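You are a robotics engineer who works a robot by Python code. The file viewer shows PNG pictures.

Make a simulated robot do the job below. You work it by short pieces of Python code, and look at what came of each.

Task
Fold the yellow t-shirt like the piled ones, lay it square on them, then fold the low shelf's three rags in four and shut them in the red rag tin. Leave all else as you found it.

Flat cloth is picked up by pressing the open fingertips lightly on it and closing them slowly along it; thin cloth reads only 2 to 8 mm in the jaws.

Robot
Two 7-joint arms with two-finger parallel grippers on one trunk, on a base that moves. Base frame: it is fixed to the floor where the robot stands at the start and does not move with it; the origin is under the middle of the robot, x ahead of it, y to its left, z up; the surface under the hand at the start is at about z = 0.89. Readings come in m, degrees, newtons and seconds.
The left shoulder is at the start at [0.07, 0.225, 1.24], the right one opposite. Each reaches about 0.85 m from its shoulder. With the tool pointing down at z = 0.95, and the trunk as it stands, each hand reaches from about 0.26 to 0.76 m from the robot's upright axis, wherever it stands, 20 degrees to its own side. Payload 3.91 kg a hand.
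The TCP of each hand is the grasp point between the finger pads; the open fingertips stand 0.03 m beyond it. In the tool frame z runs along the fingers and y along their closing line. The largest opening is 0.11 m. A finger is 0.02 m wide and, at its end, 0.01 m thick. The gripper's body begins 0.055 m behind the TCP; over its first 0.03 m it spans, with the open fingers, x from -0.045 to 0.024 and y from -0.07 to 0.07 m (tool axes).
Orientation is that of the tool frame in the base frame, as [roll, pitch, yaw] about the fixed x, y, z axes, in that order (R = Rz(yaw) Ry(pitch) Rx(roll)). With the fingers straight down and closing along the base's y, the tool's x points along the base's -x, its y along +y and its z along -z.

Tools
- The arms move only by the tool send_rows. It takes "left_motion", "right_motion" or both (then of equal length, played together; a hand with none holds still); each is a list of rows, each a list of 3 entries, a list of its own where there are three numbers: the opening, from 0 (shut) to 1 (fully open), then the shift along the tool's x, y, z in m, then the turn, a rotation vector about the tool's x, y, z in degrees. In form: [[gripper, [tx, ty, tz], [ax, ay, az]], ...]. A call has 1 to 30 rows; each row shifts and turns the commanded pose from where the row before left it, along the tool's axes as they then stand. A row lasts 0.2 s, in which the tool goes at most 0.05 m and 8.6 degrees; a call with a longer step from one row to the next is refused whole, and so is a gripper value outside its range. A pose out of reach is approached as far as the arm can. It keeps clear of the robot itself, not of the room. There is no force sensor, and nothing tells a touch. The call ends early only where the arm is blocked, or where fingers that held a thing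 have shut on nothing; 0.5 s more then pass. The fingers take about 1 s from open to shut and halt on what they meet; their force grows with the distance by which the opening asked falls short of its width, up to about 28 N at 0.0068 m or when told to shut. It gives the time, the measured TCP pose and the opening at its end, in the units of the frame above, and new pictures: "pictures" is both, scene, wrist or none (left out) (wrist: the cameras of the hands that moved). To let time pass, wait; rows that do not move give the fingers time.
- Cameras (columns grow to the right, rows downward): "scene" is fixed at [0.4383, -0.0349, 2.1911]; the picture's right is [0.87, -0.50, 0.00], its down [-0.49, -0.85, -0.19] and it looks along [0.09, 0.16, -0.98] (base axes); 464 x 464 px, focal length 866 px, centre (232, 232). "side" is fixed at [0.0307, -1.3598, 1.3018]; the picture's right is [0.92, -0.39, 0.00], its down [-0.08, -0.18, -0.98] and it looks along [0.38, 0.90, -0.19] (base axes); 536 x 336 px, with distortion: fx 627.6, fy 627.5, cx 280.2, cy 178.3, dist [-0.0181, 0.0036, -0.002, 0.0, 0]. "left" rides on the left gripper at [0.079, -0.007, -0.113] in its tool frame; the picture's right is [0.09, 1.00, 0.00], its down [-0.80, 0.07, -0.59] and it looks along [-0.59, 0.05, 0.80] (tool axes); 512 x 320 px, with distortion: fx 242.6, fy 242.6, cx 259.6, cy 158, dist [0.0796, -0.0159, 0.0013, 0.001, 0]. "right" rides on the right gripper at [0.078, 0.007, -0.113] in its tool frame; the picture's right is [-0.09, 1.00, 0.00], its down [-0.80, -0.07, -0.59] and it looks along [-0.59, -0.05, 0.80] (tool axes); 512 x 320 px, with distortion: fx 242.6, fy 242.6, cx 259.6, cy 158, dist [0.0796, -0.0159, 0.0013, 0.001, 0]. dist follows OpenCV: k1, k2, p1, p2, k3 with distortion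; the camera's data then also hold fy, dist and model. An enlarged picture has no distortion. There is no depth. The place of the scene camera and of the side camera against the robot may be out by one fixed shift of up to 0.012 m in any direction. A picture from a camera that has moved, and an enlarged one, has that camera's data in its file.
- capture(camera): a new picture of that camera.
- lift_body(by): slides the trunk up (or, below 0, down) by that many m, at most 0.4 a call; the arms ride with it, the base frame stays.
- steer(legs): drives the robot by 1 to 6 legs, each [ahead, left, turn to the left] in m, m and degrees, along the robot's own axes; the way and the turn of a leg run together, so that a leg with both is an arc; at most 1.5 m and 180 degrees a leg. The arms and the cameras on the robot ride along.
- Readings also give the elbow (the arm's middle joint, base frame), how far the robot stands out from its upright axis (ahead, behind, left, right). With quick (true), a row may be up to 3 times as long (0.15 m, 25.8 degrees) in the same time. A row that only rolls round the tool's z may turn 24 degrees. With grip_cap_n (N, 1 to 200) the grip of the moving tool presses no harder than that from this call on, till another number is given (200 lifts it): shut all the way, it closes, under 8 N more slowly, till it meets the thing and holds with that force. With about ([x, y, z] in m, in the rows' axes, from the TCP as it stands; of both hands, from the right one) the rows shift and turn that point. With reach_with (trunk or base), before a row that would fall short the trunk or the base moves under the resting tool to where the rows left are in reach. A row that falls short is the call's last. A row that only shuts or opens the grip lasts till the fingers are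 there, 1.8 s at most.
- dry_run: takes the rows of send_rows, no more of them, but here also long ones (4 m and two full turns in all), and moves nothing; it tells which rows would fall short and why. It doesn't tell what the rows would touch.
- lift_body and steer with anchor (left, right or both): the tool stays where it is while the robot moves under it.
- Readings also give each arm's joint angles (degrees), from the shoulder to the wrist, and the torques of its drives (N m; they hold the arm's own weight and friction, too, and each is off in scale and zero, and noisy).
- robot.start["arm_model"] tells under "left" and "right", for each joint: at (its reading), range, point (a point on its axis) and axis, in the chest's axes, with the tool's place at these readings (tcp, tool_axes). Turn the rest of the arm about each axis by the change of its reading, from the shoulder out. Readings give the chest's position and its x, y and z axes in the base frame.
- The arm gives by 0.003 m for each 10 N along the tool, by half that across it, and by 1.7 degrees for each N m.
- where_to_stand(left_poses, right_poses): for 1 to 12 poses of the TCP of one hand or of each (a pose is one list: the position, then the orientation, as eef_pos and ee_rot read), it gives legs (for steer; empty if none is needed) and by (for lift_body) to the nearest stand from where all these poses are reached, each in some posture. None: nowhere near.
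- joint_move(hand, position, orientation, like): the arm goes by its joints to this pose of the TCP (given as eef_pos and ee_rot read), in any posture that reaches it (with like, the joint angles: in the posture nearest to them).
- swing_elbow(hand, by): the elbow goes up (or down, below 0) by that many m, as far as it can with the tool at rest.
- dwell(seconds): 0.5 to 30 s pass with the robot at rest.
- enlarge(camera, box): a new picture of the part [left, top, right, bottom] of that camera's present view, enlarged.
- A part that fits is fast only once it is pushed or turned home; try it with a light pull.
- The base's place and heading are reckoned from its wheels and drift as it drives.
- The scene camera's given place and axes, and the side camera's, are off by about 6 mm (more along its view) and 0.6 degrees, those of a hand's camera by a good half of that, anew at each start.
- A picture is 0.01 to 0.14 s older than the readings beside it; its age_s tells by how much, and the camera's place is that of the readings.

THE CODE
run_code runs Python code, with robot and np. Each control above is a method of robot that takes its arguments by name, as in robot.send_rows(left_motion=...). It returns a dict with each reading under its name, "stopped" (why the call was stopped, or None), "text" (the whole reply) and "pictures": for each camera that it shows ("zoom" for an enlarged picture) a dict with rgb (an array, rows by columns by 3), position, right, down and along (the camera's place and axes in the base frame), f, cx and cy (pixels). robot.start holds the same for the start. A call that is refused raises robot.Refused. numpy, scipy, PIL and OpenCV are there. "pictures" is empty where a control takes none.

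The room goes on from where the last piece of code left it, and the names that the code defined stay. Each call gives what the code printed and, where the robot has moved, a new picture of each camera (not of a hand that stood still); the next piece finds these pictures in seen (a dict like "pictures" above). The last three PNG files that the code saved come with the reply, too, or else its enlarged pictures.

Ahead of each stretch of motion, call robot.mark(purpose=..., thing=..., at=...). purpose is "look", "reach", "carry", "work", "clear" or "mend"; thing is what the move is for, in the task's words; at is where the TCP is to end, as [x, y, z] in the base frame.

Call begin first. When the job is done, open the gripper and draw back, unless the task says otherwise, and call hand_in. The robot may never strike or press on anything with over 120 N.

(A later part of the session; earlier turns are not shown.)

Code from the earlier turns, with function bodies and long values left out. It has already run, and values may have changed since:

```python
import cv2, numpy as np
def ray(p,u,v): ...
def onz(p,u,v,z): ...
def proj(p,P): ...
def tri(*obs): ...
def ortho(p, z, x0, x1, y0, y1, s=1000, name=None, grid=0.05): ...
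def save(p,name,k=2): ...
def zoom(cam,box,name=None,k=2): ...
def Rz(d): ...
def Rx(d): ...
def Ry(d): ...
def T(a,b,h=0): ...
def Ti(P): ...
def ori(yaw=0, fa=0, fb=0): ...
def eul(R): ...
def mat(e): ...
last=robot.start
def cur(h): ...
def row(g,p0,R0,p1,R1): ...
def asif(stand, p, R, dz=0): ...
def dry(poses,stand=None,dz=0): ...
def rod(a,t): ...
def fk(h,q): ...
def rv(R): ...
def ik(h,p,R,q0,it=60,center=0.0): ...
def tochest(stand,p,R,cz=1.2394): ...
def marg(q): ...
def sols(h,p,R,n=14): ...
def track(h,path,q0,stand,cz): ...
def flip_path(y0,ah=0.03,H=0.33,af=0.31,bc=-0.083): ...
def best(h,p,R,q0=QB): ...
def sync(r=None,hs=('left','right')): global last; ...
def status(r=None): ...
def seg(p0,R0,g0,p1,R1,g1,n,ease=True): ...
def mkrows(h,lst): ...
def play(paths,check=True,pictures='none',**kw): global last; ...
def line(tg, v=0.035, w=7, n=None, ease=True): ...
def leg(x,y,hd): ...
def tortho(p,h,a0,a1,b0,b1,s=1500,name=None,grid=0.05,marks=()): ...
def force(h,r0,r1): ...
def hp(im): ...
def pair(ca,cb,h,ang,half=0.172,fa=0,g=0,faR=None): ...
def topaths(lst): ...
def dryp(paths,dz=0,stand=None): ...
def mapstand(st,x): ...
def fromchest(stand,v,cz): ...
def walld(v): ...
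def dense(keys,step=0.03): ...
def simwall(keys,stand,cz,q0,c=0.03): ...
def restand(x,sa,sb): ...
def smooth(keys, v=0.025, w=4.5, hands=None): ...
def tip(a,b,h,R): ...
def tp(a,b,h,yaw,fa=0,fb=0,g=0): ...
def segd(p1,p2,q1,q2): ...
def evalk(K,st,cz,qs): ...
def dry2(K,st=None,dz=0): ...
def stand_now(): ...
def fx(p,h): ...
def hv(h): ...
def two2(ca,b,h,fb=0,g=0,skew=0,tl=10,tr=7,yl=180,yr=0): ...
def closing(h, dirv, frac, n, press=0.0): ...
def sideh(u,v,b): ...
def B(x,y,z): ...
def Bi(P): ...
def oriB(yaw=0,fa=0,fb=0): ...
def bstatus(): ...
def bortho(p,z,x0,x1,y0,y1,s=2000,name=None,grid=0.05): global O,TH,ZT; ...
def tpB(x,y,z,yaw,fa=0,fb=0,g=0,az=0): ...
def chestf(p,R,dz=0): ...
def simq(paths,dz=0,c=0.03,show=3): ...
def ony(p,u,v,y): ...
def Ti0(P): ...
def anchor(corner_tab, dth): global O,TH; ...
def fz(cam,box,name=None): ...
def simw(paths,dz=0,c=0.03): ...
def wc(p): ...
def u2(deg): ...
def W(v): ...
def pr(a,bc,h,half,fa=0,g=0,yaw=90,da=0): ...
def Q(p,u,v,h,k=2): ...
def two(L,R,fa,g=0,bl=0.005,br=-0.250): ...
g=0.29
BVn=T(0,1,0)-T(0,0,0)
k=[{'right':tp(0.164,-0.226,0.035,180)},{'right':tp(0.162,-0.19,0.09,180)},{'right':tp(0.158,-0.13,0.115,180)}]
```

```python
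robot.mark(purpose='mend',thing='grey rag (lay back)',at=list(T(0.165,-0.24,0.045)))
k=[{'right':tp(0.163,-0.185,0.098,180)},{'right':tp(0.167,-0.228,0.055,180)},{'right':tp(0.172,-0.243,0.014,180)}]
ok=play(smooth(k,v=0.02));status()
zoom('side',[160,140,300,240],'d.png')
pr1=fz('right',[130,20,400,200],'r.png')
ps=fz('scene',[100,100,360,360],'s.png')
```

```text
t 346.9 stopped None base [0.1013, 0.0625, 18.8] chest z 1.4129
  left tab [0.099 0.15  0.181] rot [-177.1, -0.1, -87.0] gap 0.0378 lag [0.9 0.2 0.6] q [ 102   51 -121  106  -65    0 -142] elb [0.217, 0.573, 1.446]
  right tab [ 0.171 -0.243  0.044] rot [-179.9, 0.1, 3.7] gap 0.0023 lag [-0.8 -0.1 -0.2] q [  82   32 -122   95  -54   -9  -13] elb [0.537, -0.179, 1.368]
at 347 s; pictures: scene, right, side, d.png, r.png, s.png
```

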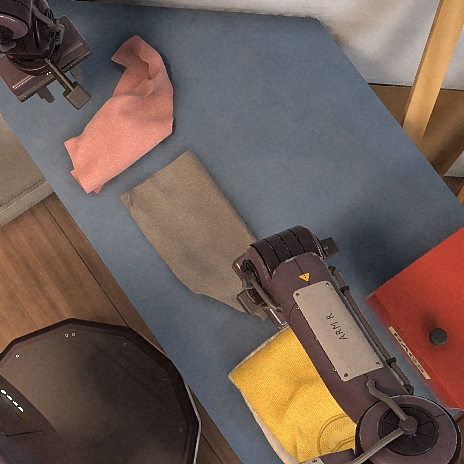

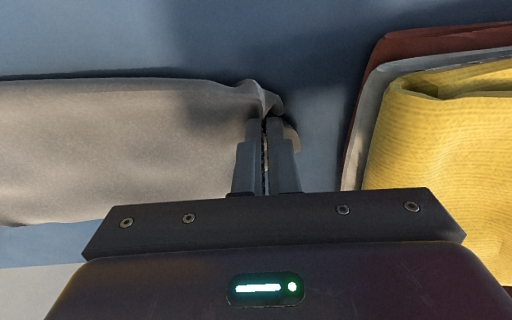

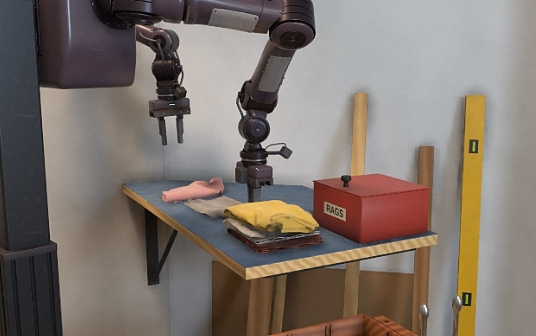

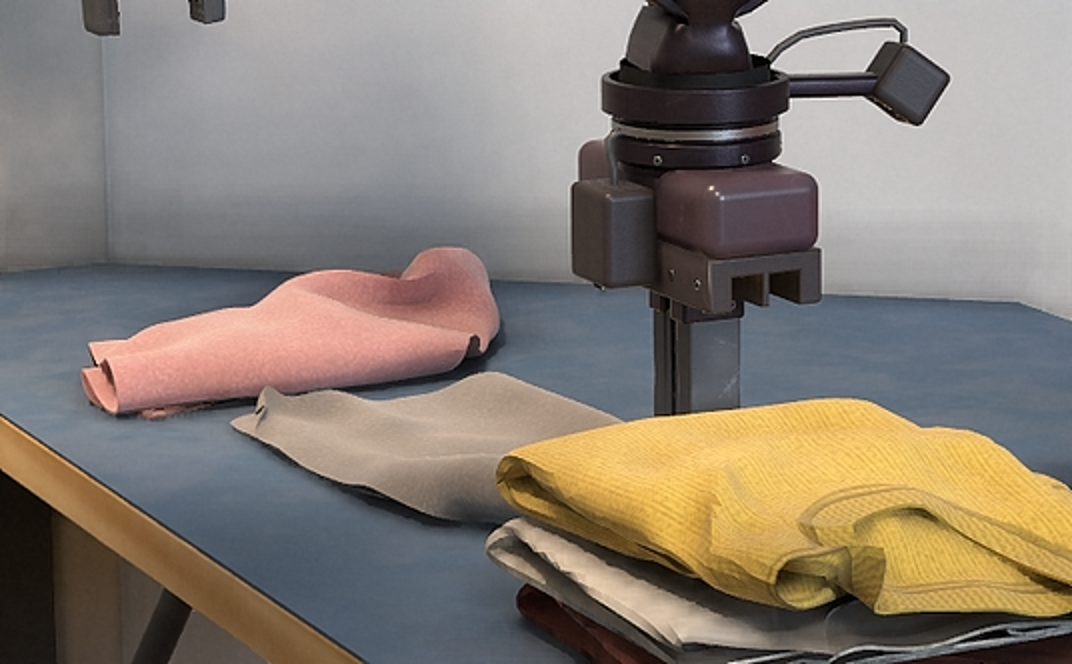

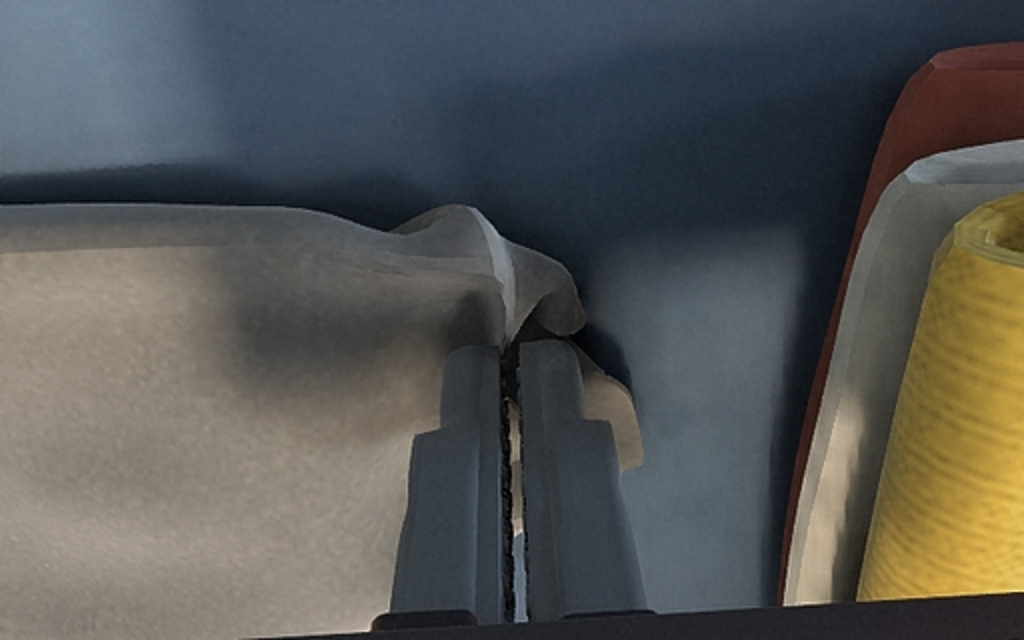

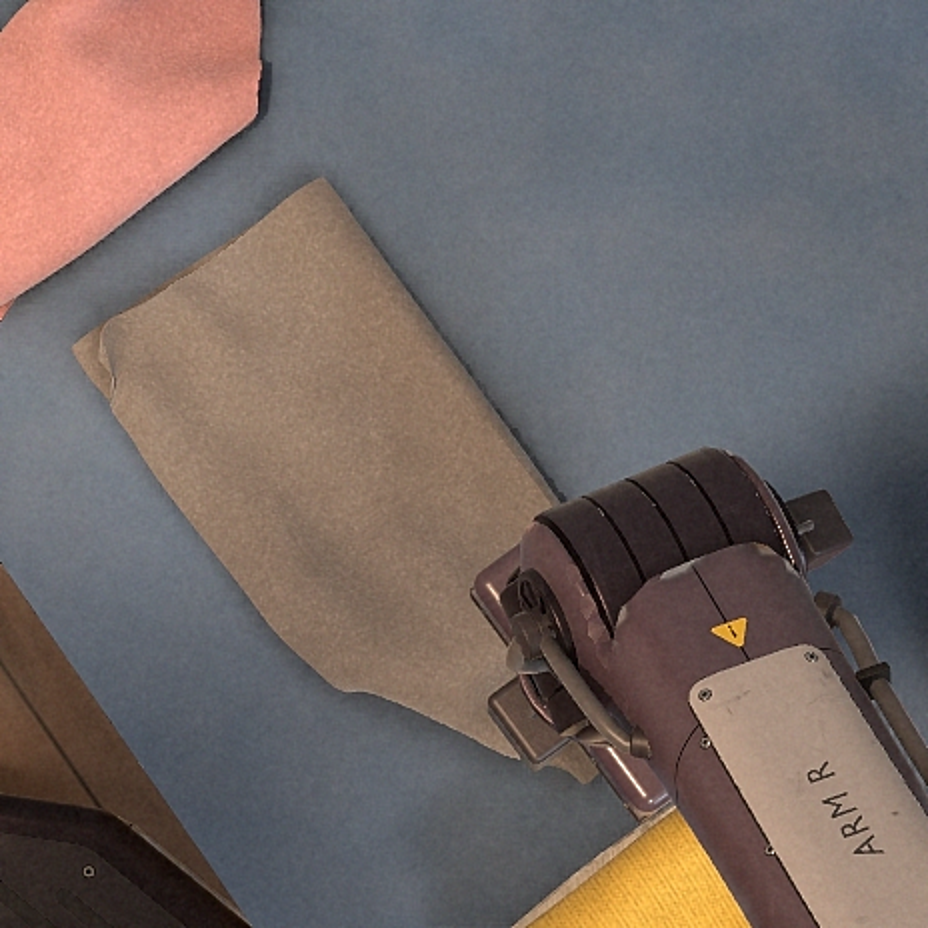

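```python
def orit(yaw,tx=0,ty=0):
    # yaw rel. table, then tilt about the closing axis (tx>0: fingers point away from the camera side), ty about tool x
    return ori(yaw)@Ry(-tx)@Rx(ty)
def tq(a,b,h,yaw,tx=0,ty=0,g=0):
    R=orit(yaw,tx,ty);return (tip(a,b,h,R),R,g)
for y in (180,0,90,-90):
    R=orit(y,15,15);print(y,'cam dir',np.round(Ti(T(0,0,0)+orit(y)[:,0]),2),'y',np.round(Ti(T(0,0,0)+orit(y)[:,1]),2),'fing tx',np.round(Ti(T(0,0,0)+orit(y,15)[:,2]),2),'fing ty',np.round(Ti(T(0,0,0)+orit(y,0,15)[:,2]),2))
for tl,tr in ((10,10),(15,0),(20,5),(25,0),(15,15)):
    K=[{'left':tq(0.09,0.08,0.12,45,0),'right':tq(0.2,-0.2,0.1,180,0)},{'left':tq(0.083,-0.015,0.05,0,tl),'right':tq(0.192,-0.015,0.05,180,tr)},{'left':tq(0.083,-0.015,0.0,0,tl),'right':tq(0.192,-0.015,0.0,180,tr)}]
    print(tl,tr,dry2(K)[:420])
```

```text
180 cam dir [ 1. -0.  0.] y [-0. -1.  0.] fing tx [-0.26  0.   -0.97] fing ty [ 0.    0.26 -0.97]
0 cam dir [-1. -0.  0.] y [0. 1. 0.] fing tx [ 0.26  0.   -0.97] fing ty [ 0.   -0.26 -0.97]
90 cam dir [-0. -1.  0.] y [-1.  0.  0.] fing tx [ 0.    0.26 -0.97] fing ty [ 0.26 -0.   -0.97]
-90 cam dir [-0.  1.  0.] y [1. 0. 0.] fing tx [ 0.   -0.26 -0.97] fing ty [-0.26 -0.   -0.97]
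10 10 left hand would fall short: row 2, 3 (row 2: joint 3, 7 at its end; short by 0.082 m and 33.0 degrees; another posture of the arm reaches the last pose)
right hand would fall short: row 3 (row 3: the arm would meet the robot's body; short by 0.032 m and 0.0 degrees; the last pose is in reach with the trunk moved by -0.05 m)
15 0 left hand would fall short: row 2, 3 (row 2: joint 3, 7 at its end; short by 0.078 m and 32.0 degrees; another posture of the arm reaches the last pose)
20 5 left hand would fall short: row 2, 3 (row 2: joint 3, 7 at its end; short by 0.079 m and 33.0 degrees; another posture of the arm reaches the last pose)
25 0 left hand would fall short: row 2, 3 (row 2: joint 3, 7 at its end; short by 0.078 m and 34.0 degrees; another posture of the arm reaches the last pose)
15 15 left hand would fall short: row 2, 3 (row 2: joint 3, 7 at its end; short by 0.078 m and 32.0 degrees; another posture of the arm reaches the last pose)
right hand would fall short: row 2, 3 (row 2: the arm would meet the robot's body; short by 0.007 m and 1.0 degrees; the last pose is in reach with the trunk moved by -0.1 m)
at 347 s; pictures: scene, side
```

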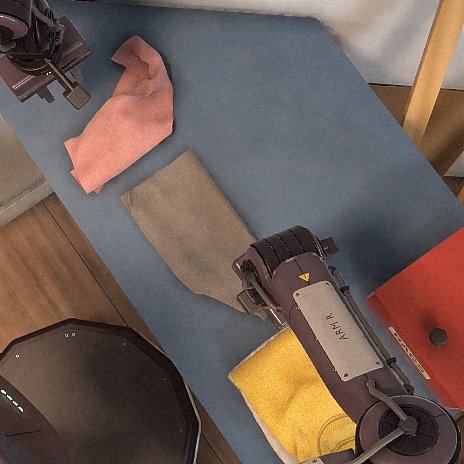

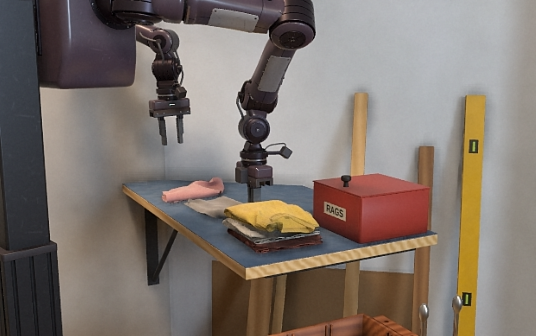

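```python
def short(t):
    import re
    return ' | '.join(re.sub(r'; short by ([\d.]+) m and ([\d.]+) degrees',r' \1 \2',x)[:170] for x in t.split('\n'))
for tl,tr in ((10,0),(15,0),(20,0),(20,-10),(25,-5)):
    K=[{'left':tq(0.09,0.1,0.13,200,0),'right':tq(0.2,-0.2,0.1,180,0)},{'left':tq(0.09,0.05,0.1,300,0),'right':tq(0.2,-0.15,0.1,180,0)},{'left':tq(0.083,-0.015,0.05,360,tl),'right':tq(0.192,-0.015,0.05,180,tr)},{'left':tq(0.083,-0.015,0.0,360,tl),'right':tq(0.192,-0.015,0.0,180,tr)}]
    print('360',tl,tr,short(dry2(K)))
for tl,tr in ((0,0),(-15,0),(-25,0),(-30,0)):
    K=[{'left':tq(0.09,0.1,0.13,150,0),'right':tq(0.2,-0.2,0.1,180,0)},{'left':tq(0.083,-0.015,0.05,180,tl),'right':tq(0.192,-0.015,0.05,180,tr)},{'left':tq(0.083,-0.015,0.0,180,tl),'right':tq(0.192,-0.015,0.0,180,tr)}]
    print('180',tl,tr,short(dry2(K)))
```

```text
360 10 0 every row is in reach
360 15 0 every row is in reach
360 20 0 every row is in reach
360 20 -10 every row is in reach
360 25 -5 every row is in reach
180 0 0 right hand would fall short: row 2, 3 (row 2: the arm would meet the other arm 0.033 0.0; another posture of the arm reaches the last pose)
180 -15 0 every row is in reach
180 -25 0 every row is in reach
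180 -30 0 every row is in reach
at 347 s; pictures: scene, side
```

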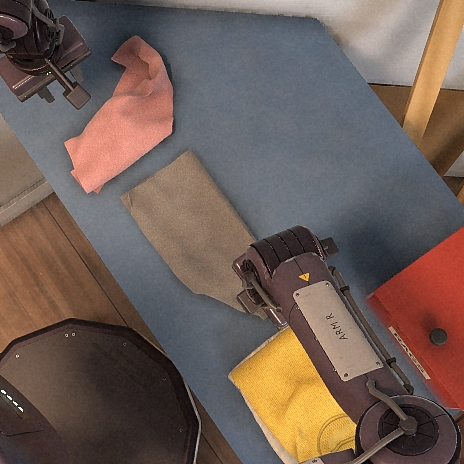

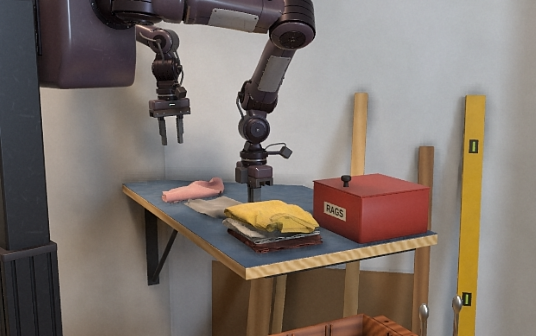

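```python
pd_=fz('side',[300,160,445,255],'d.png')
pt_=fz('scene',[344,220,464,430],'s.png')
print(pd_['rgb'].shape,pt_['rgb'].shape)
```

```text
(332, 536, 3) (464, 464, 3)
at 347 s; pictures: d.png, s.png
```

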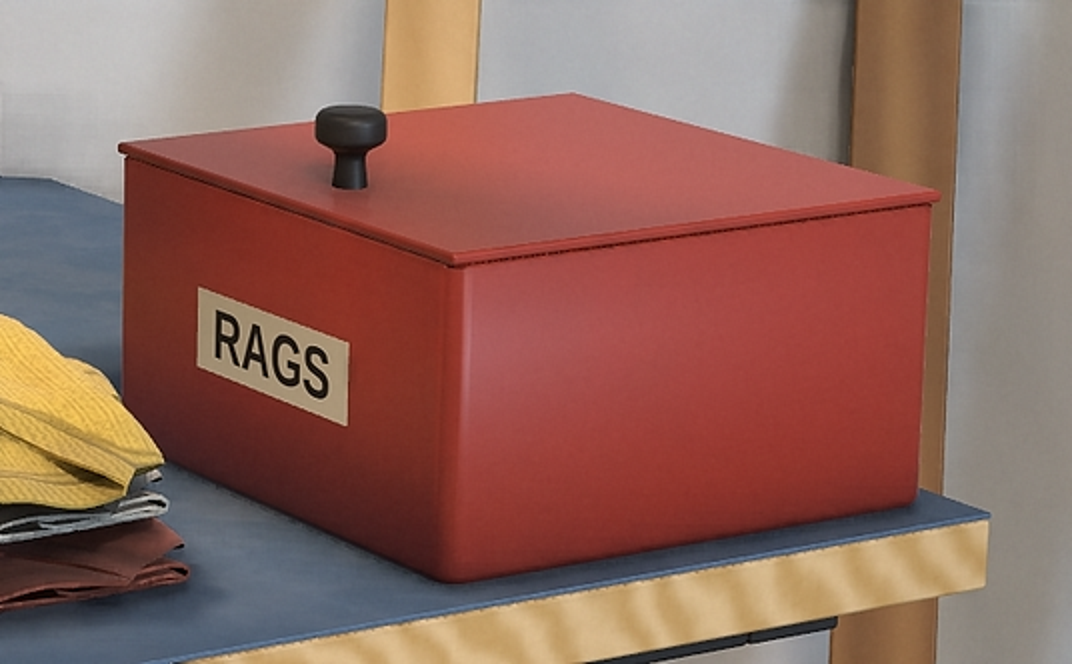

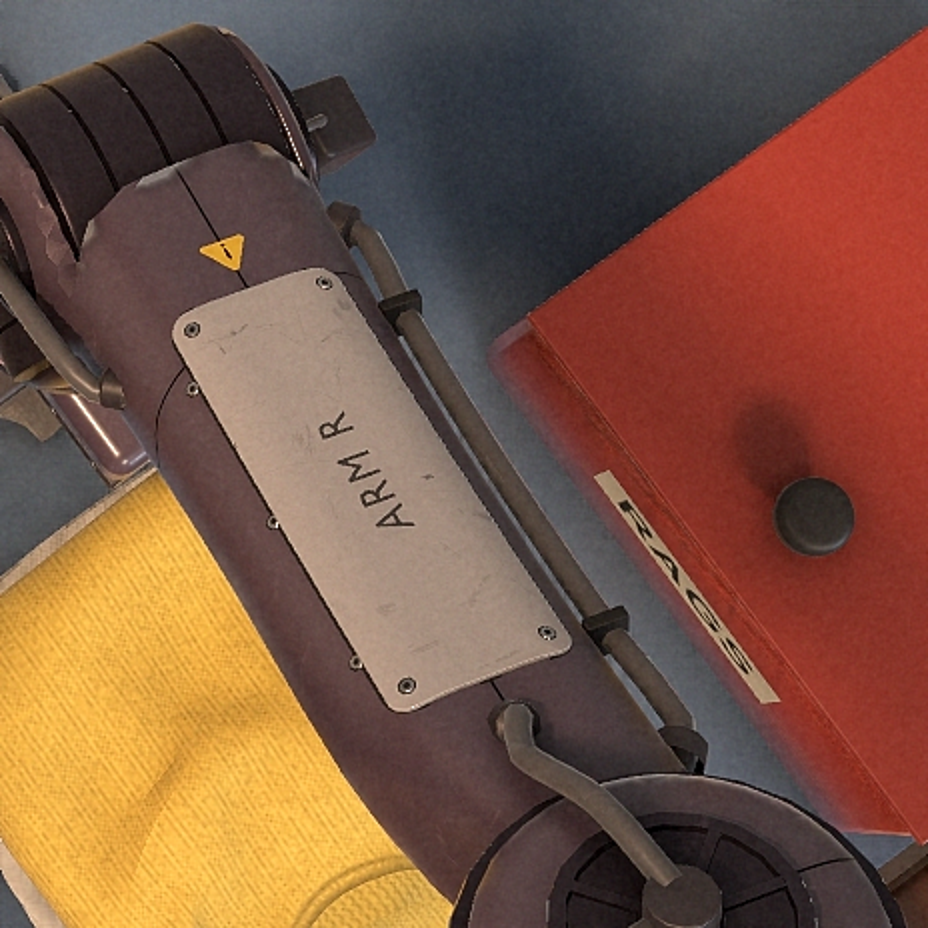

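```python
def tr2(p1,u1,v1,p2,u2,v2):
    X,e=tri((p1,u1/2,v1/2),(p2,u2/2,v2/2));return np.round(Ti(X),4),e
print('knob top',tr2(pd_,351,112,pt_,815,516))
print('FL lid',tr2(pd_,119,144,pt_,527,316))
print('FR lid',tr2(pd_,455,255,pt_,924,846))
for h in (0.10,0.105,0.11,0.115):
    print(h,'FL',Q(pd_,119,144,h),'FR',Q(pd_,455,255,h),'BR',Q(pd_,941,194,h),'BL',Q(pd_,574,94,h),'stem',Q(pd_,350,186,h),'| scene FL',Q(pt_,527,316,h),'left edge',Q(pt_,927,29,h),'FR',Q(pt_,924,846,h))
print('bottom FR',Q(pd_,452,583,0),'BR',Q(pd_,917,503,0),'table corner',Q(pd_,990,513,0),'scene FL bottom',Q(pt_,492,348,0))
```

```text
knob top (array([ 0.32 , -0.432,  0.135]), [0.0059, 0.0059])
FL lid (array([ 0.291, -0.333,  0.11 ]), [0.006, 0.006])
FR lid (array([ 0.29 , -0.532,  0.11 ]), [0.0055, 0.0055])
0.1 FL [ 0.325 -0.288  0.1  ] FR [ 0.324 -0.495  0.1  ] BR [ 0.526 -0.499  0.1  ] BL [ 0.53 -0.29  0.1 ] stem [ 0.357 -0.39   0.1  ] | scene FL [ 0.288 -0.33   0.1  ] left edge [ 0.448 -0.33   0.1  ] FR [ 0.288 -0.531  0.1  ]
0.105 FL [ 0.312 -0.31   0.105] FR [ 0.311 -0.513  0.105] BR [ 0.51  -0.516  0.105] BL [ 0.514 -0.311  0.105] stem [ 0.343 -0.409  0.105] | scene FL [ 0.287 -0.33   0.105] left edge [ 0.446 -0.33   0.105] FR [ 0.287 -0.53   0.105]
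0.11 FL [ 0.299 -0.331  0.11 ] FR [ 0.298 -0.531  0.11 ] BR [ 0.494 -0.534  0.11 ] BL [ 0.497 -0.332  0.11 ] stem [ 0.329 -0.429  0.11 ] | scene FL [ 0.286 -0.33   0.11 ] left edge [ 0.444 -0.33   0.11 ] FR [ 0.286 -0.529  0.11 ]
0.115 FL [ 0.286 -0.352  0.115] FR [ 0.285 -0.549  0.115] BR [ 0.477 -0.552  0.115] BL [ 0.481 -0.353  0.115] stem [ 0.316 -0.448  0.115] | scene FL [ 0.285 -0.33   0.115] left edge [ 0.443 -0.331  0.115] FR [ 0.285 -0.528  0.115]
bottom FR [ 0.307 -0.522  0.   ] BR [ 0.5   -0.523  0.   ] table corner [ 0.513 -0.544  0.   ] scene FL bottom [ 0.292 -0.331  0.   ]
at 347 s; pictures: none, as the robot has not moved
```

```python
ps=fz('scene',[100,100,360,360])
print('bottom corner',Q(ps,72,345,0.002),'top corner',Q(ps,100,330,0.008),Q(ps,112,400,0.004),'fold corner',Q(ps,322,178,0.005),'edge',Q(ps,130,308,0.003),Q(ps,235,240,0.003),Q(ps,300,190,0.004))
for tl,tr in ((-12,0),(-16,0),(-20,0),(-14,4)):
    K=[{'left':tq(0.09,0.1,0.13,150,0),'right':tq(0.2,-0.2,0.1,180,0)},{'left':tq(0.094,-0.024,0.05,180,tl),'right':tq(0.192,-0.02,0.05,180,tr)},{'left':tq(0.094,-0.024,0.0,180,tl),'right':tq(0.192,-0.02,0.0,180,tr)},
       {'left':tq(0.094,-0.04,0.1,180,tl),'right':tq(0.196,-0.04,0.1,180,tr)},
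       {'left':tq(0.084,-0.054,0.22,135,tl),'right':tq(0.156,-0.126,0.22,135,tr)},
       {'left':tq(0.06,-0.039,0.31,90,tl),'right':tq(0.06,-0.141,0.31,90,tr)},
       {'left':tq(0.28,-0.039,0.11,90,tl),'right':tq(0.28,-0.141,0.11,90,tr)},
       {'left':tq(0.10,-0.039,0.01,90,tl),'right':tq(0.10,-0.141,0.01,90,tr)}]
    print('180',tl,tr,short(dry2(K)))
```

```text
bottom corner [0.079 0.014 0.002] top corner [0.093 0.011 0.008] [ 0.08  -0.017  0.004] fold corner [0.209 0.012 0.005] edge [0.109 0.013 0.003] [0.163 0.011 0.003] [0.199 0.013 0.004]
180 -12 0 left hand would fall short: row 4, 5, 6, 7 (row 4: the arm would meet the other arm 0.077 0.0; another posture of the arm reaches the last pose) | right hand would fall short: row 2, 3 (row 2: the arm would meet the other arm 0.026 0.0; another posture of the arm reaches the last pose)
180 -16 0 left hand would fall short: row 5, 6 (row 5: the arm would meet the other arm 0.078 29.0; another posture of the arm reaches the last pose) | right hand would fall short: row 5 (row 5: the arm would meet the other arm 0.094 27.0; another posture of the arm reaches the last pose)
180 -20 0 every row is in reach
180 -14 4 every row is in reach
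at 347 s; pictures: scene, side, 531_zoom.png
```

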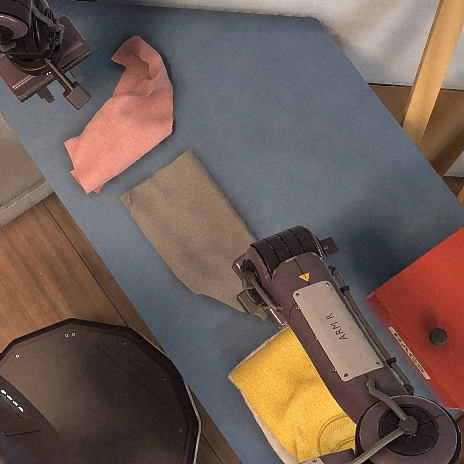

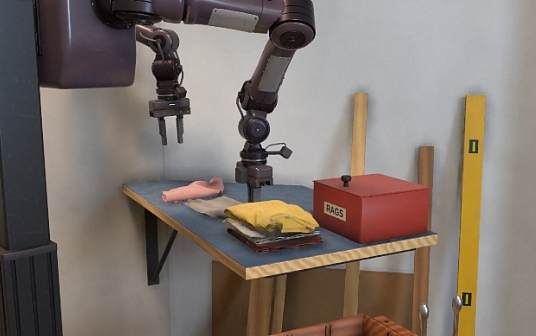

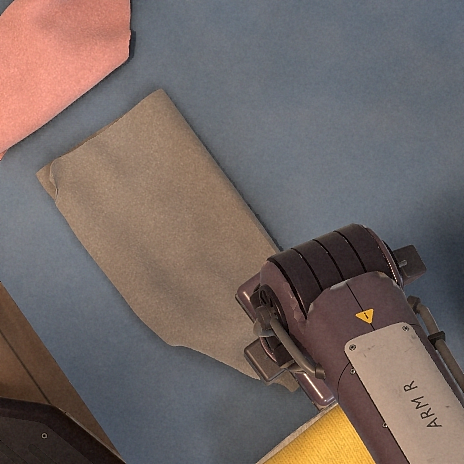

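```python
robot.mark(purpose='reach',thing='grey rag short end corners',at=list(T(0.196,-0.019,0.065)))
g=0.41;TL,TR=-17,4
k=[{'right':tp(0.172,-0.243,0.018,180,0,0,0.25),'left':tp(0.098,0.14,0.148,96,4,0,0.36)},
   {'right':tq(0.178,-0.225,0.06,180,0,0,g),'left':tq(0.096,0.11,0.13,115,-2,0,g)},
   {'right':tq(0.197,-0.10,0.065,180,2,0,g),'left':tq(0.095,0.02,0.085,165,-13,0,g)},
   {'right':tq(0.197,-0.019,0.035,180,TR,0,g),'left':tq(0.099,-0.019,0.037,180,TL,0,g)}]
P=smooth(k,v=0.026,w=6.5);simw(P)
ok=play(P);status()
pl1=fz('left',[170,20,380,180],'l.png');pr1=fz('right',[170,20,380,180],'r.png')
zoom('side',[140,120,300,240],'d.png');
```

```text
right err 0.000 marg 9 elbow-wall 0.509 wrist-wall 0.258 cam-wall 0.199 [  78.  -13. -119.   42.  -64.   15.  -14.]
left err 0.000 marg 19 elbow-wall 0.085 wrist-wall 0.210 cam-wall 0.272 [  73.   33. -112.  107.  -52.  -36.  -40.]
t 351.5 stopped None base [0.1013, 0.0625, 18.8] chest z 1.4146
  left tab [ 0.09  -0.019  0.066] rot [-180.0, -16.8, 3.1] gap 0.0449 lag [-0.1  0.1  0.6] q [  73   33 -111  107  -52  -36  -40] elb [0.285, 0.519, 1.33]
  right tab [ 0.198 -0.018  0.065] rot [179.9, 3.8, 3.5] gap 0.0449 lag [-1.3  0.7  0.2] q [  78  -12 -118   44  -64   13  -14] elb [0.485, 0.038, 1.344]
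at 352 s; pictures: scene, right, left, side, l.png, r.png, d.png
```

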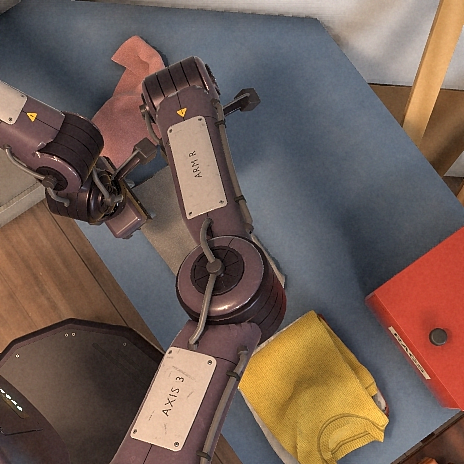

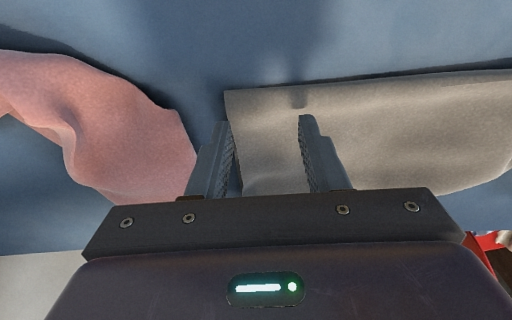

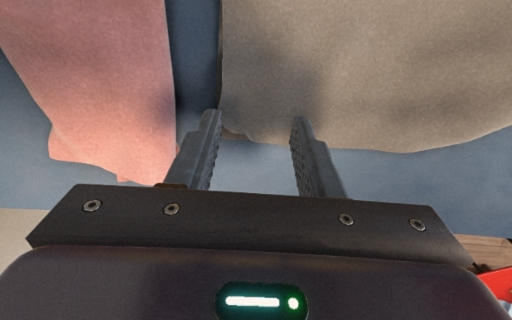

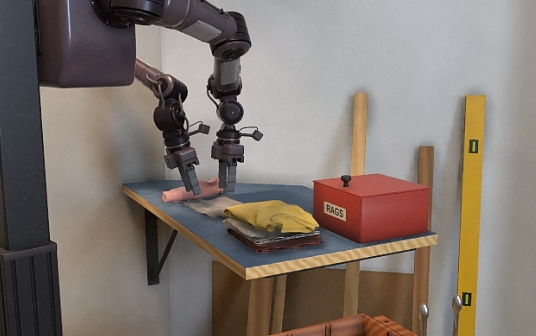

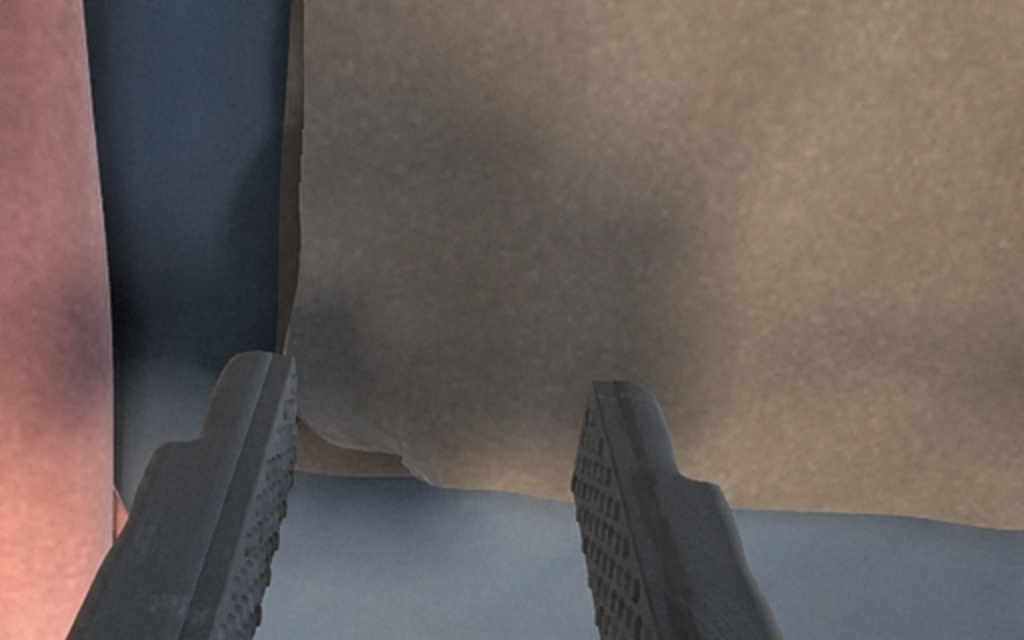

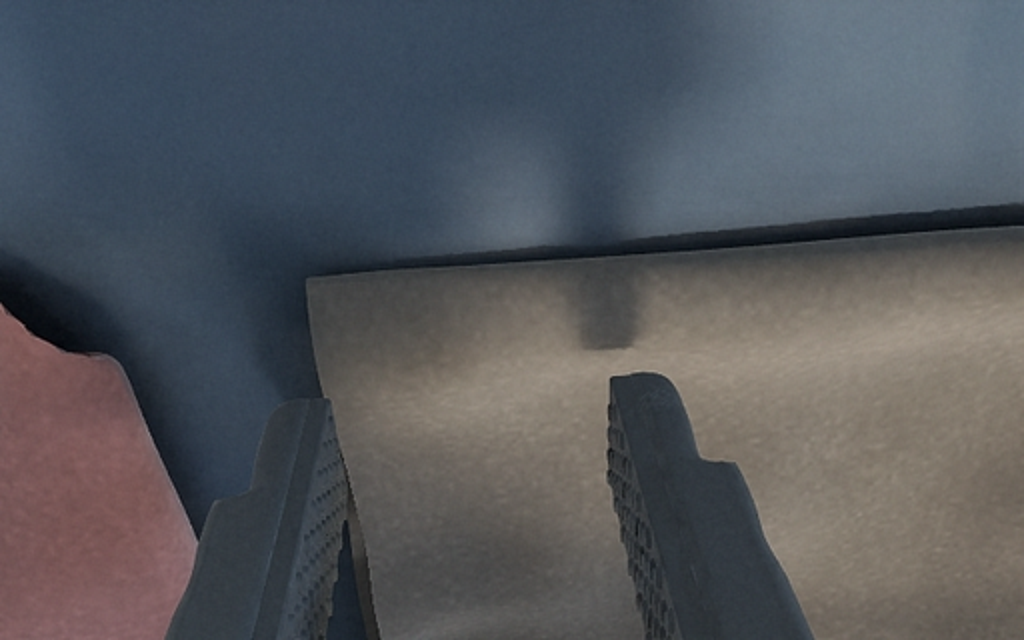

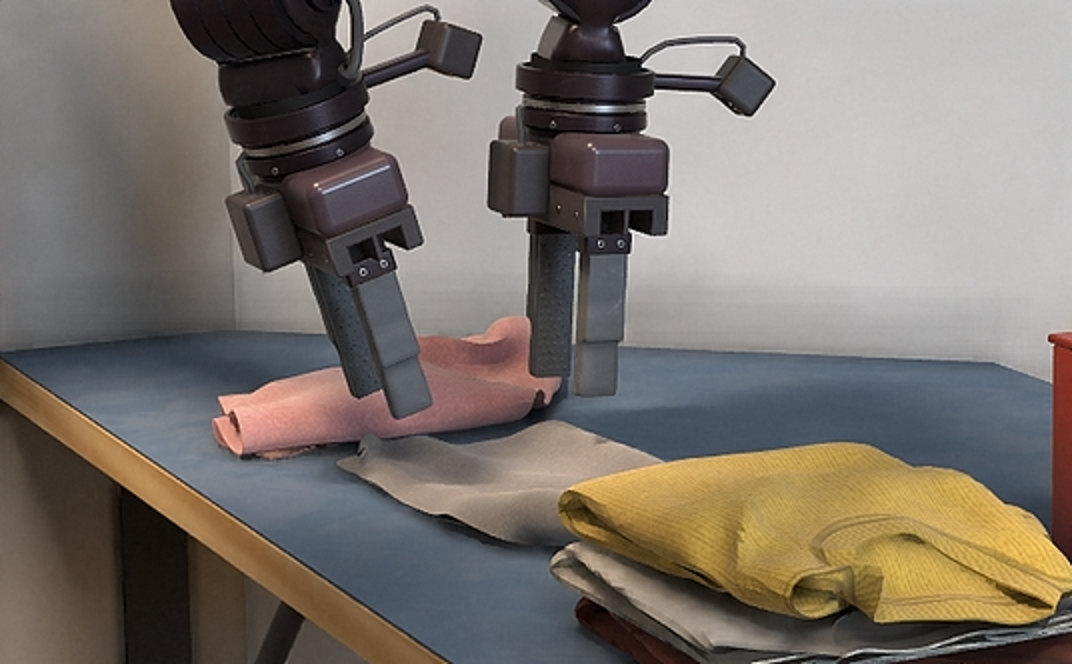

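```python
print('L: top edge',Q(pl1,300,280,0.005),Q(pl1,303,10,0.005),'bottom edge',Q(pl1,277,340,0.002),'near edge',Q(pl1,300,473,0.002),Q(pl1,440,486,0.003),Q(pl1,730,510,0.003))
print('R: corner',Q(pr1,307,279,0.006),'edge',Q(pr1,325,390,0.005),'fold',Q(pr1,620,255,0.008))
```

```text
L: top edge [0.115 0.009 0.005] [0.16  0.01  0.005] bottom edge [0.103 0.013 0.002] near edge [0.077 0.008 0.002] [ 0.077 -0.02   0.003] [ 0.076 -0.081  0.003]
R: corner [0.214 0.009 0.006] edge [0.191 0.01  0.005] fold [ 0.215 -0.045  0.008]
at 352 s; pictures: none, as the robot has not moved
```

```python
k=[{'right':tq(0.199,-0.0205,0.0002,180,TR,0,g),'left':tq(0.098,-0.0205,0.002,180,TL,0,g)}]
ok=play(smooth(k,v=0.012));status()
if ok:
    ok=play({h:closing(h,-BVn,0.6,8) for h in ('left','right')});status()
pl1=fz('left',[170,20,380,180],'l.png');pr1=fz('right',[170,20,380,180],'r.png')
zoom('side',[140,150,300,240],'d.png');
```

```text
t 352.9 stopped None base [0.1013, 0.0625, 18.8] chest z 1.4149
  left tab [ 0.089 -0.021  0.034] rot [180.0, -17.1, 3.1] gap 0.0449 lag [-0.1 -0.1  3.7] q [  69   32 -113  102  -46  -37  -45] elb [0.286, 0.511, 1.314]
  right tab [ 0.2   -0.019  0.032] rot [-179.9, 3.8, 3.5] gap 0.0449 lag [-1.6  1.1  2.3] q [  73  -16 -122   34  -62   15  -17] elb [0.466, 0.052, 1.32]
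t 355.7 stopped None base [0.1013, 0.0625, 18.8] chest z 1.4146
  left tab [ 0.09  -0.032  0.034] rot [-179.8, -17.3, 3.1] gap 0.0035 lag [1.1 0.6 3.7] q [  69   30 -113  102  -48  -38  -43] elb [0.292, 0.504, 1.31]
  right tab [ 0.2   -0.031  0.033] rot [179.9, 4.3, 3.5] gap 0.0023 lag [-1.   1.   2.4] q [  74  -13 -120   39  -62   14  -17] elb [0.477, 0.039, 1.323]
at 356 s; pictures: scene, right, left, side, l.png, r.png, d.png
```

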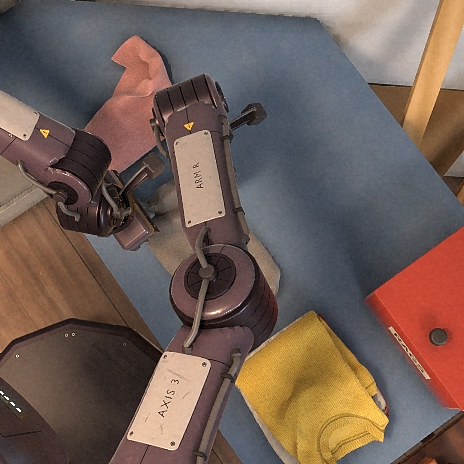

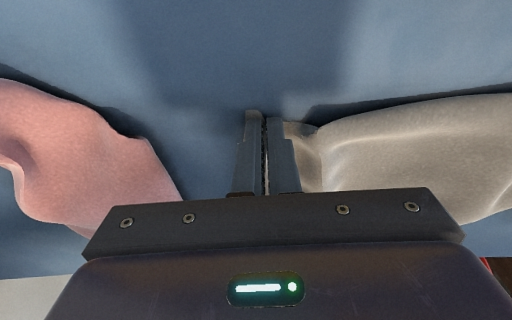

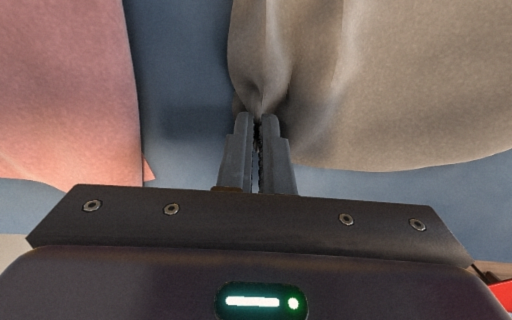

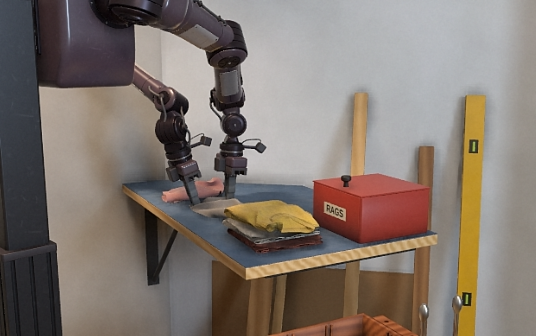

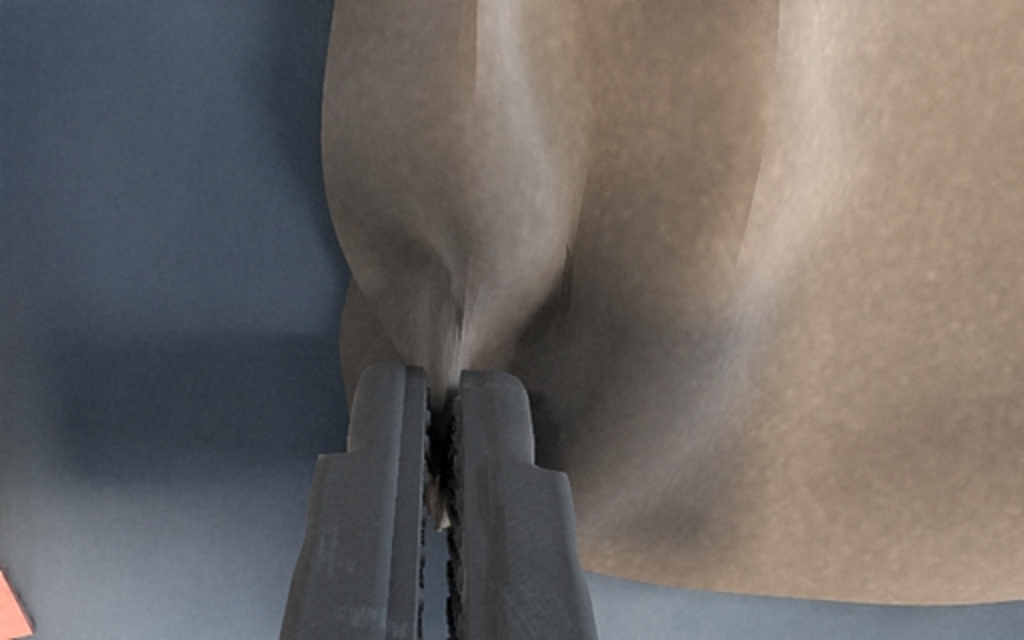

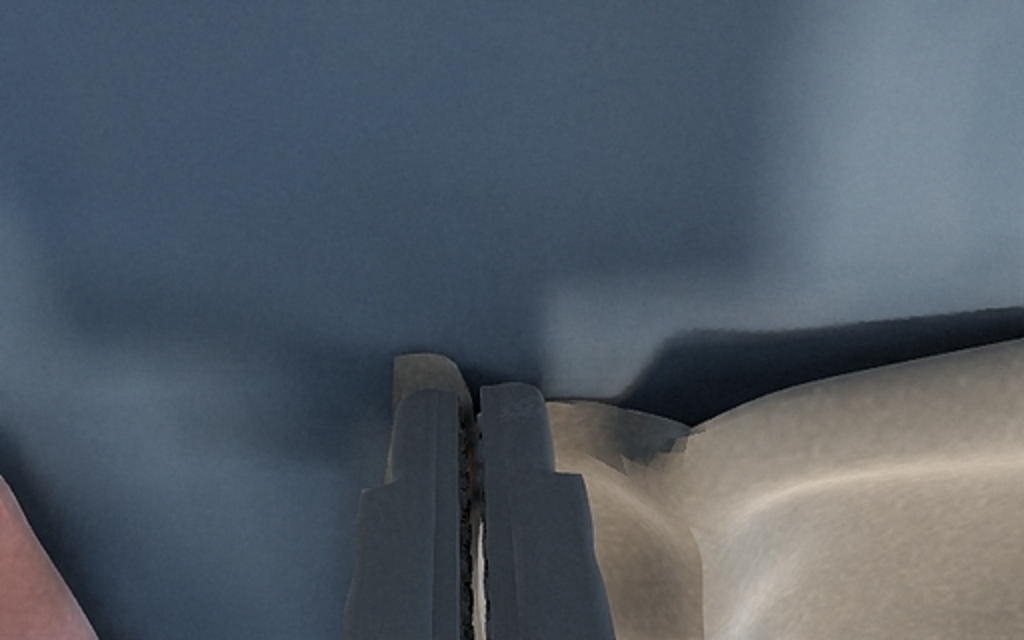

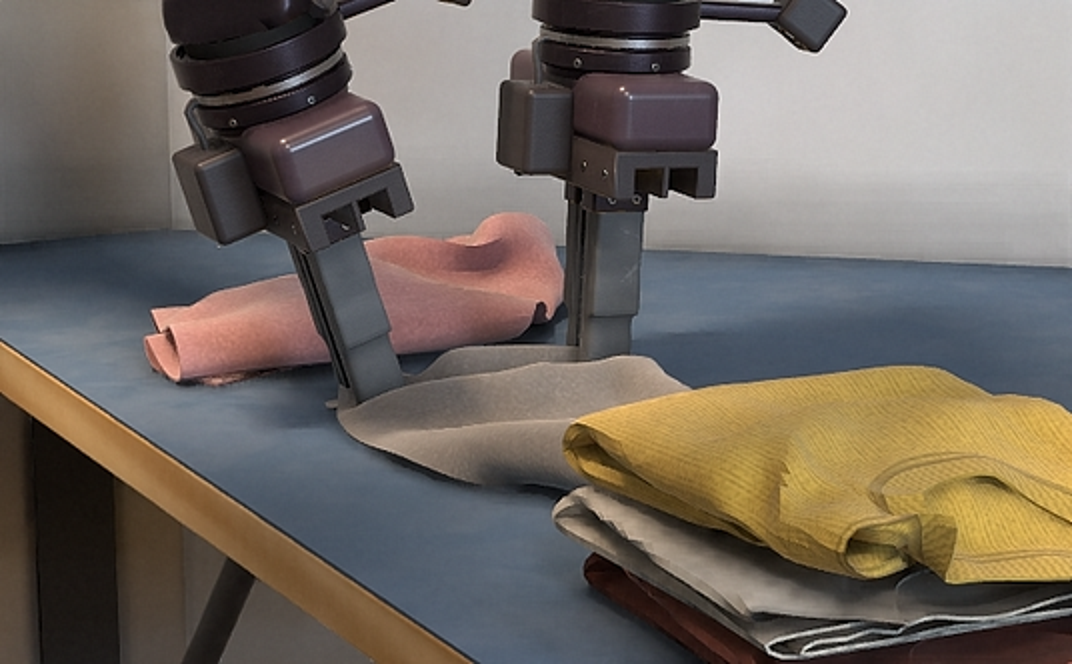

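```python
robot.mark(purpose='work',thing='grey rag (second fold)',at=list(T(0.2,-0.045,0.10)))
k=[{'right':tq(0.2,-0.034,0.03,180,TR),'left':tq(0.097,-0.034,0.032,180,TL)},{'right':tq(0.2,-0.045,0.075,180,TR),'left':tq(0.095,-0.045,0.077,180,TL)}]
ok=play(smooth(k,v=0.018));status()
pl1=fz('left',[170,20,380,180],'l.png');pr1=fz('right',[170,20,380,180],'r.png')
zoom('side',[140,140,300,240],'d.png');
```

```text
t 357.4 stopped None base [0.1013, 0.0625, 18.8] chest z 1.4155
  left tab [ 0.086 -0.045  0.107] rot [-179.9, -17.0, 3.1] gap 0.0035 lag [-0.2  0.   1.2] q [  75   30 -107  112  -63  -36  -30] elb [0.301, 0.508, 1.34]
  right tab [ 0.2   -0.045  0.105] rot [179.8, 4.4, 3.5] gap 0.002 lag [-1.7  0.1  0.2] q [  83   -3 -113   58  -68   10  -11] elb [0.513, 0.0, 1.371]
at 357 s; pictures: scene, right, left, side, l.png, r.png, d.png
```

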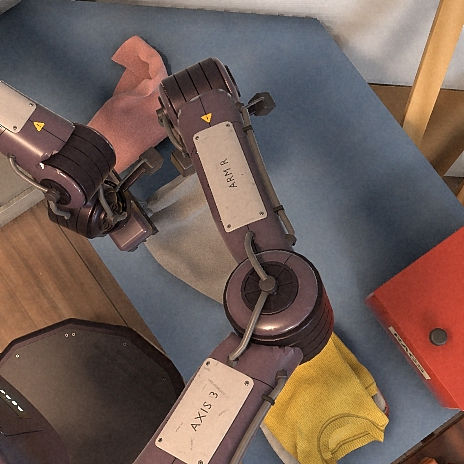

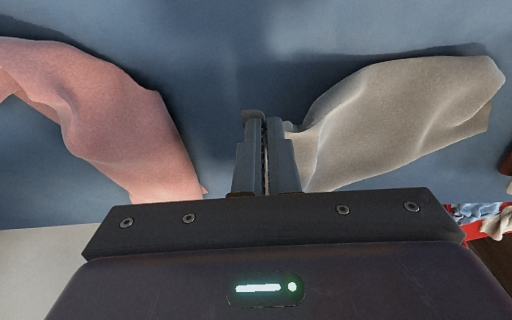

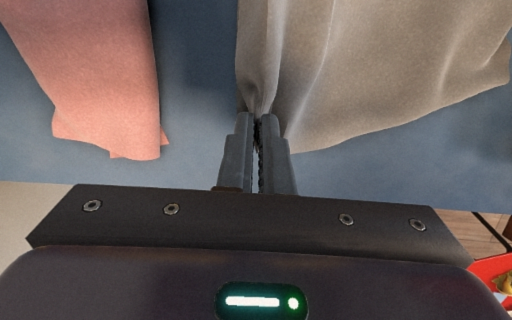

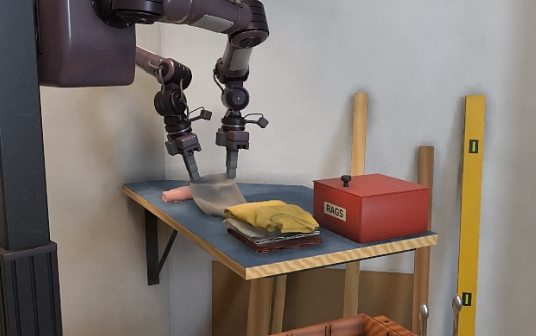

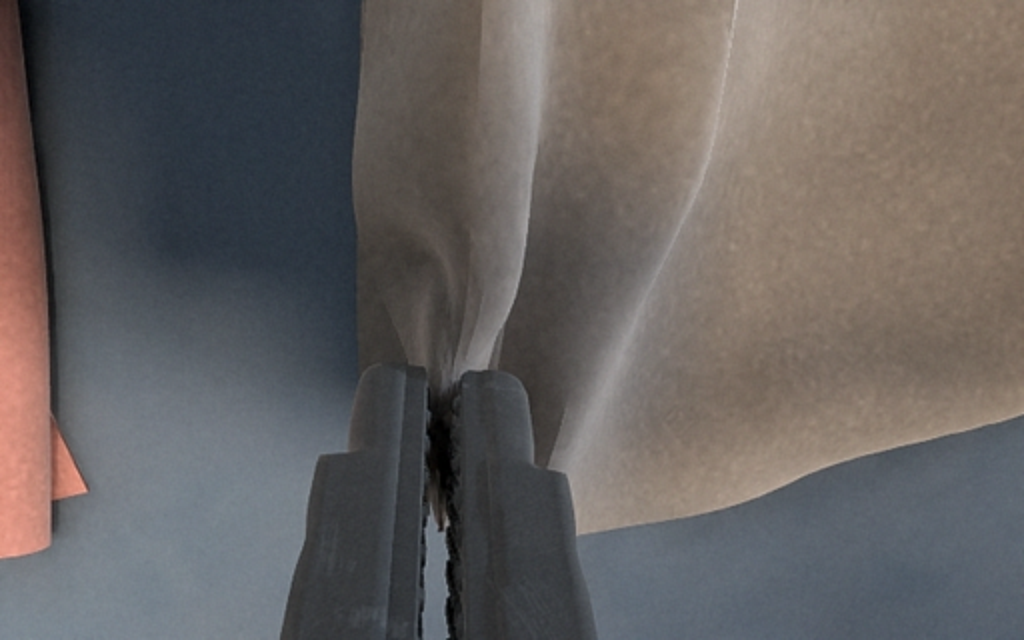

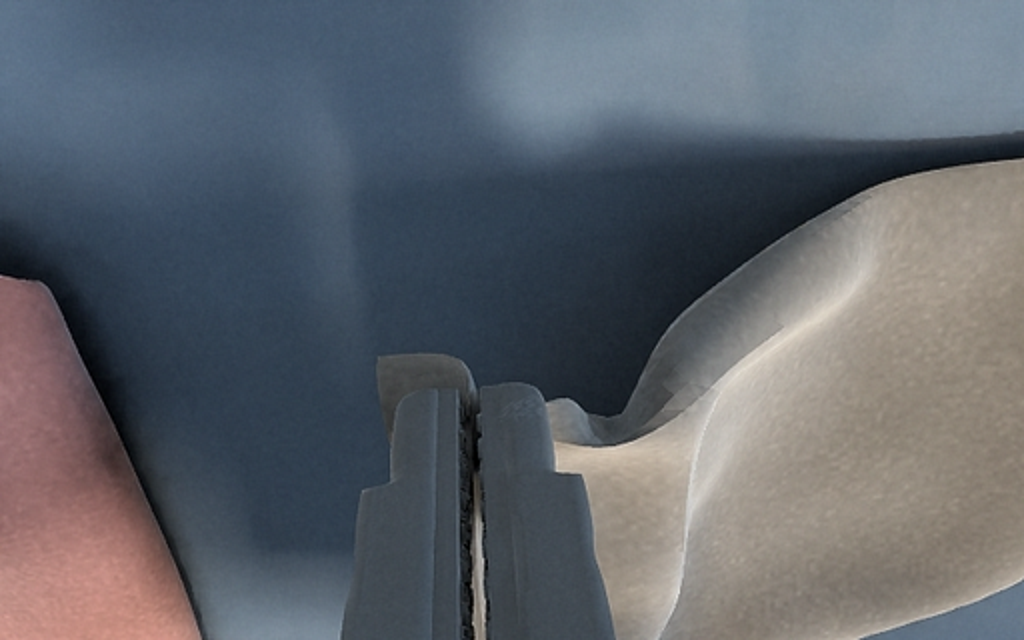

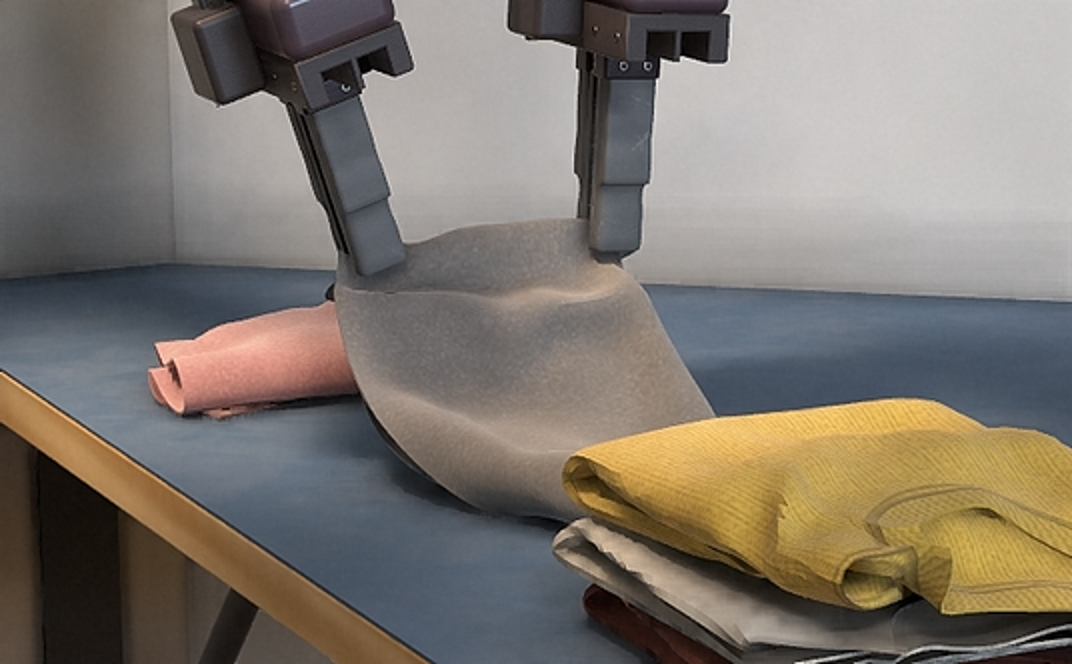

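```python
def duo(a,b,h,yaw,d=0.054,ty=0,g=0,tl=None,tr=None,dh=0.002):
    u=np.array([-np.cos(np.radians(yaw)),-np.sin(np.radians(yaw))])
    return {'right':tq(a+d*u[0],b+d*u[1],h,yaw,TR if tr is None else tr,ty,g),'left':tq(a-d*u[0],b-d*u[1],h+dh,yaw,TL if tl is None else tl,ty,g)}
k=[duo(0.17,-0.075,0.16,160),duo(0.23,-0.095,0.24,125),duo(0.30,-0.10,0.29,90)]
rest=[duo(0.24,-0.10,0.235,90),duo(0.12,-0.10,0.11,90),duo(0.2,-0.10,0.1,90),duo(0.26,-0.10,0.012,90,ty=0)]
print(short(dry2(k+rest)))
P=smooth(k,v=0.026,w=6);simw(P)
```

```text
every row is in reach
right err 0.000 marg 8 elbow-wall 0.526 wrist-wall 0.279 cam-wall 0.222 [ 111.   19. -115.   75.  -74.   25.   72.]
left err 0.000 marg 18 elbow-wall 0.139 wrist-wall 0.173 cam-wall 0.255 [ 108.    4. -120.   55.  -64.   45. -138.]
at 357 s; pictures: scene, side
```

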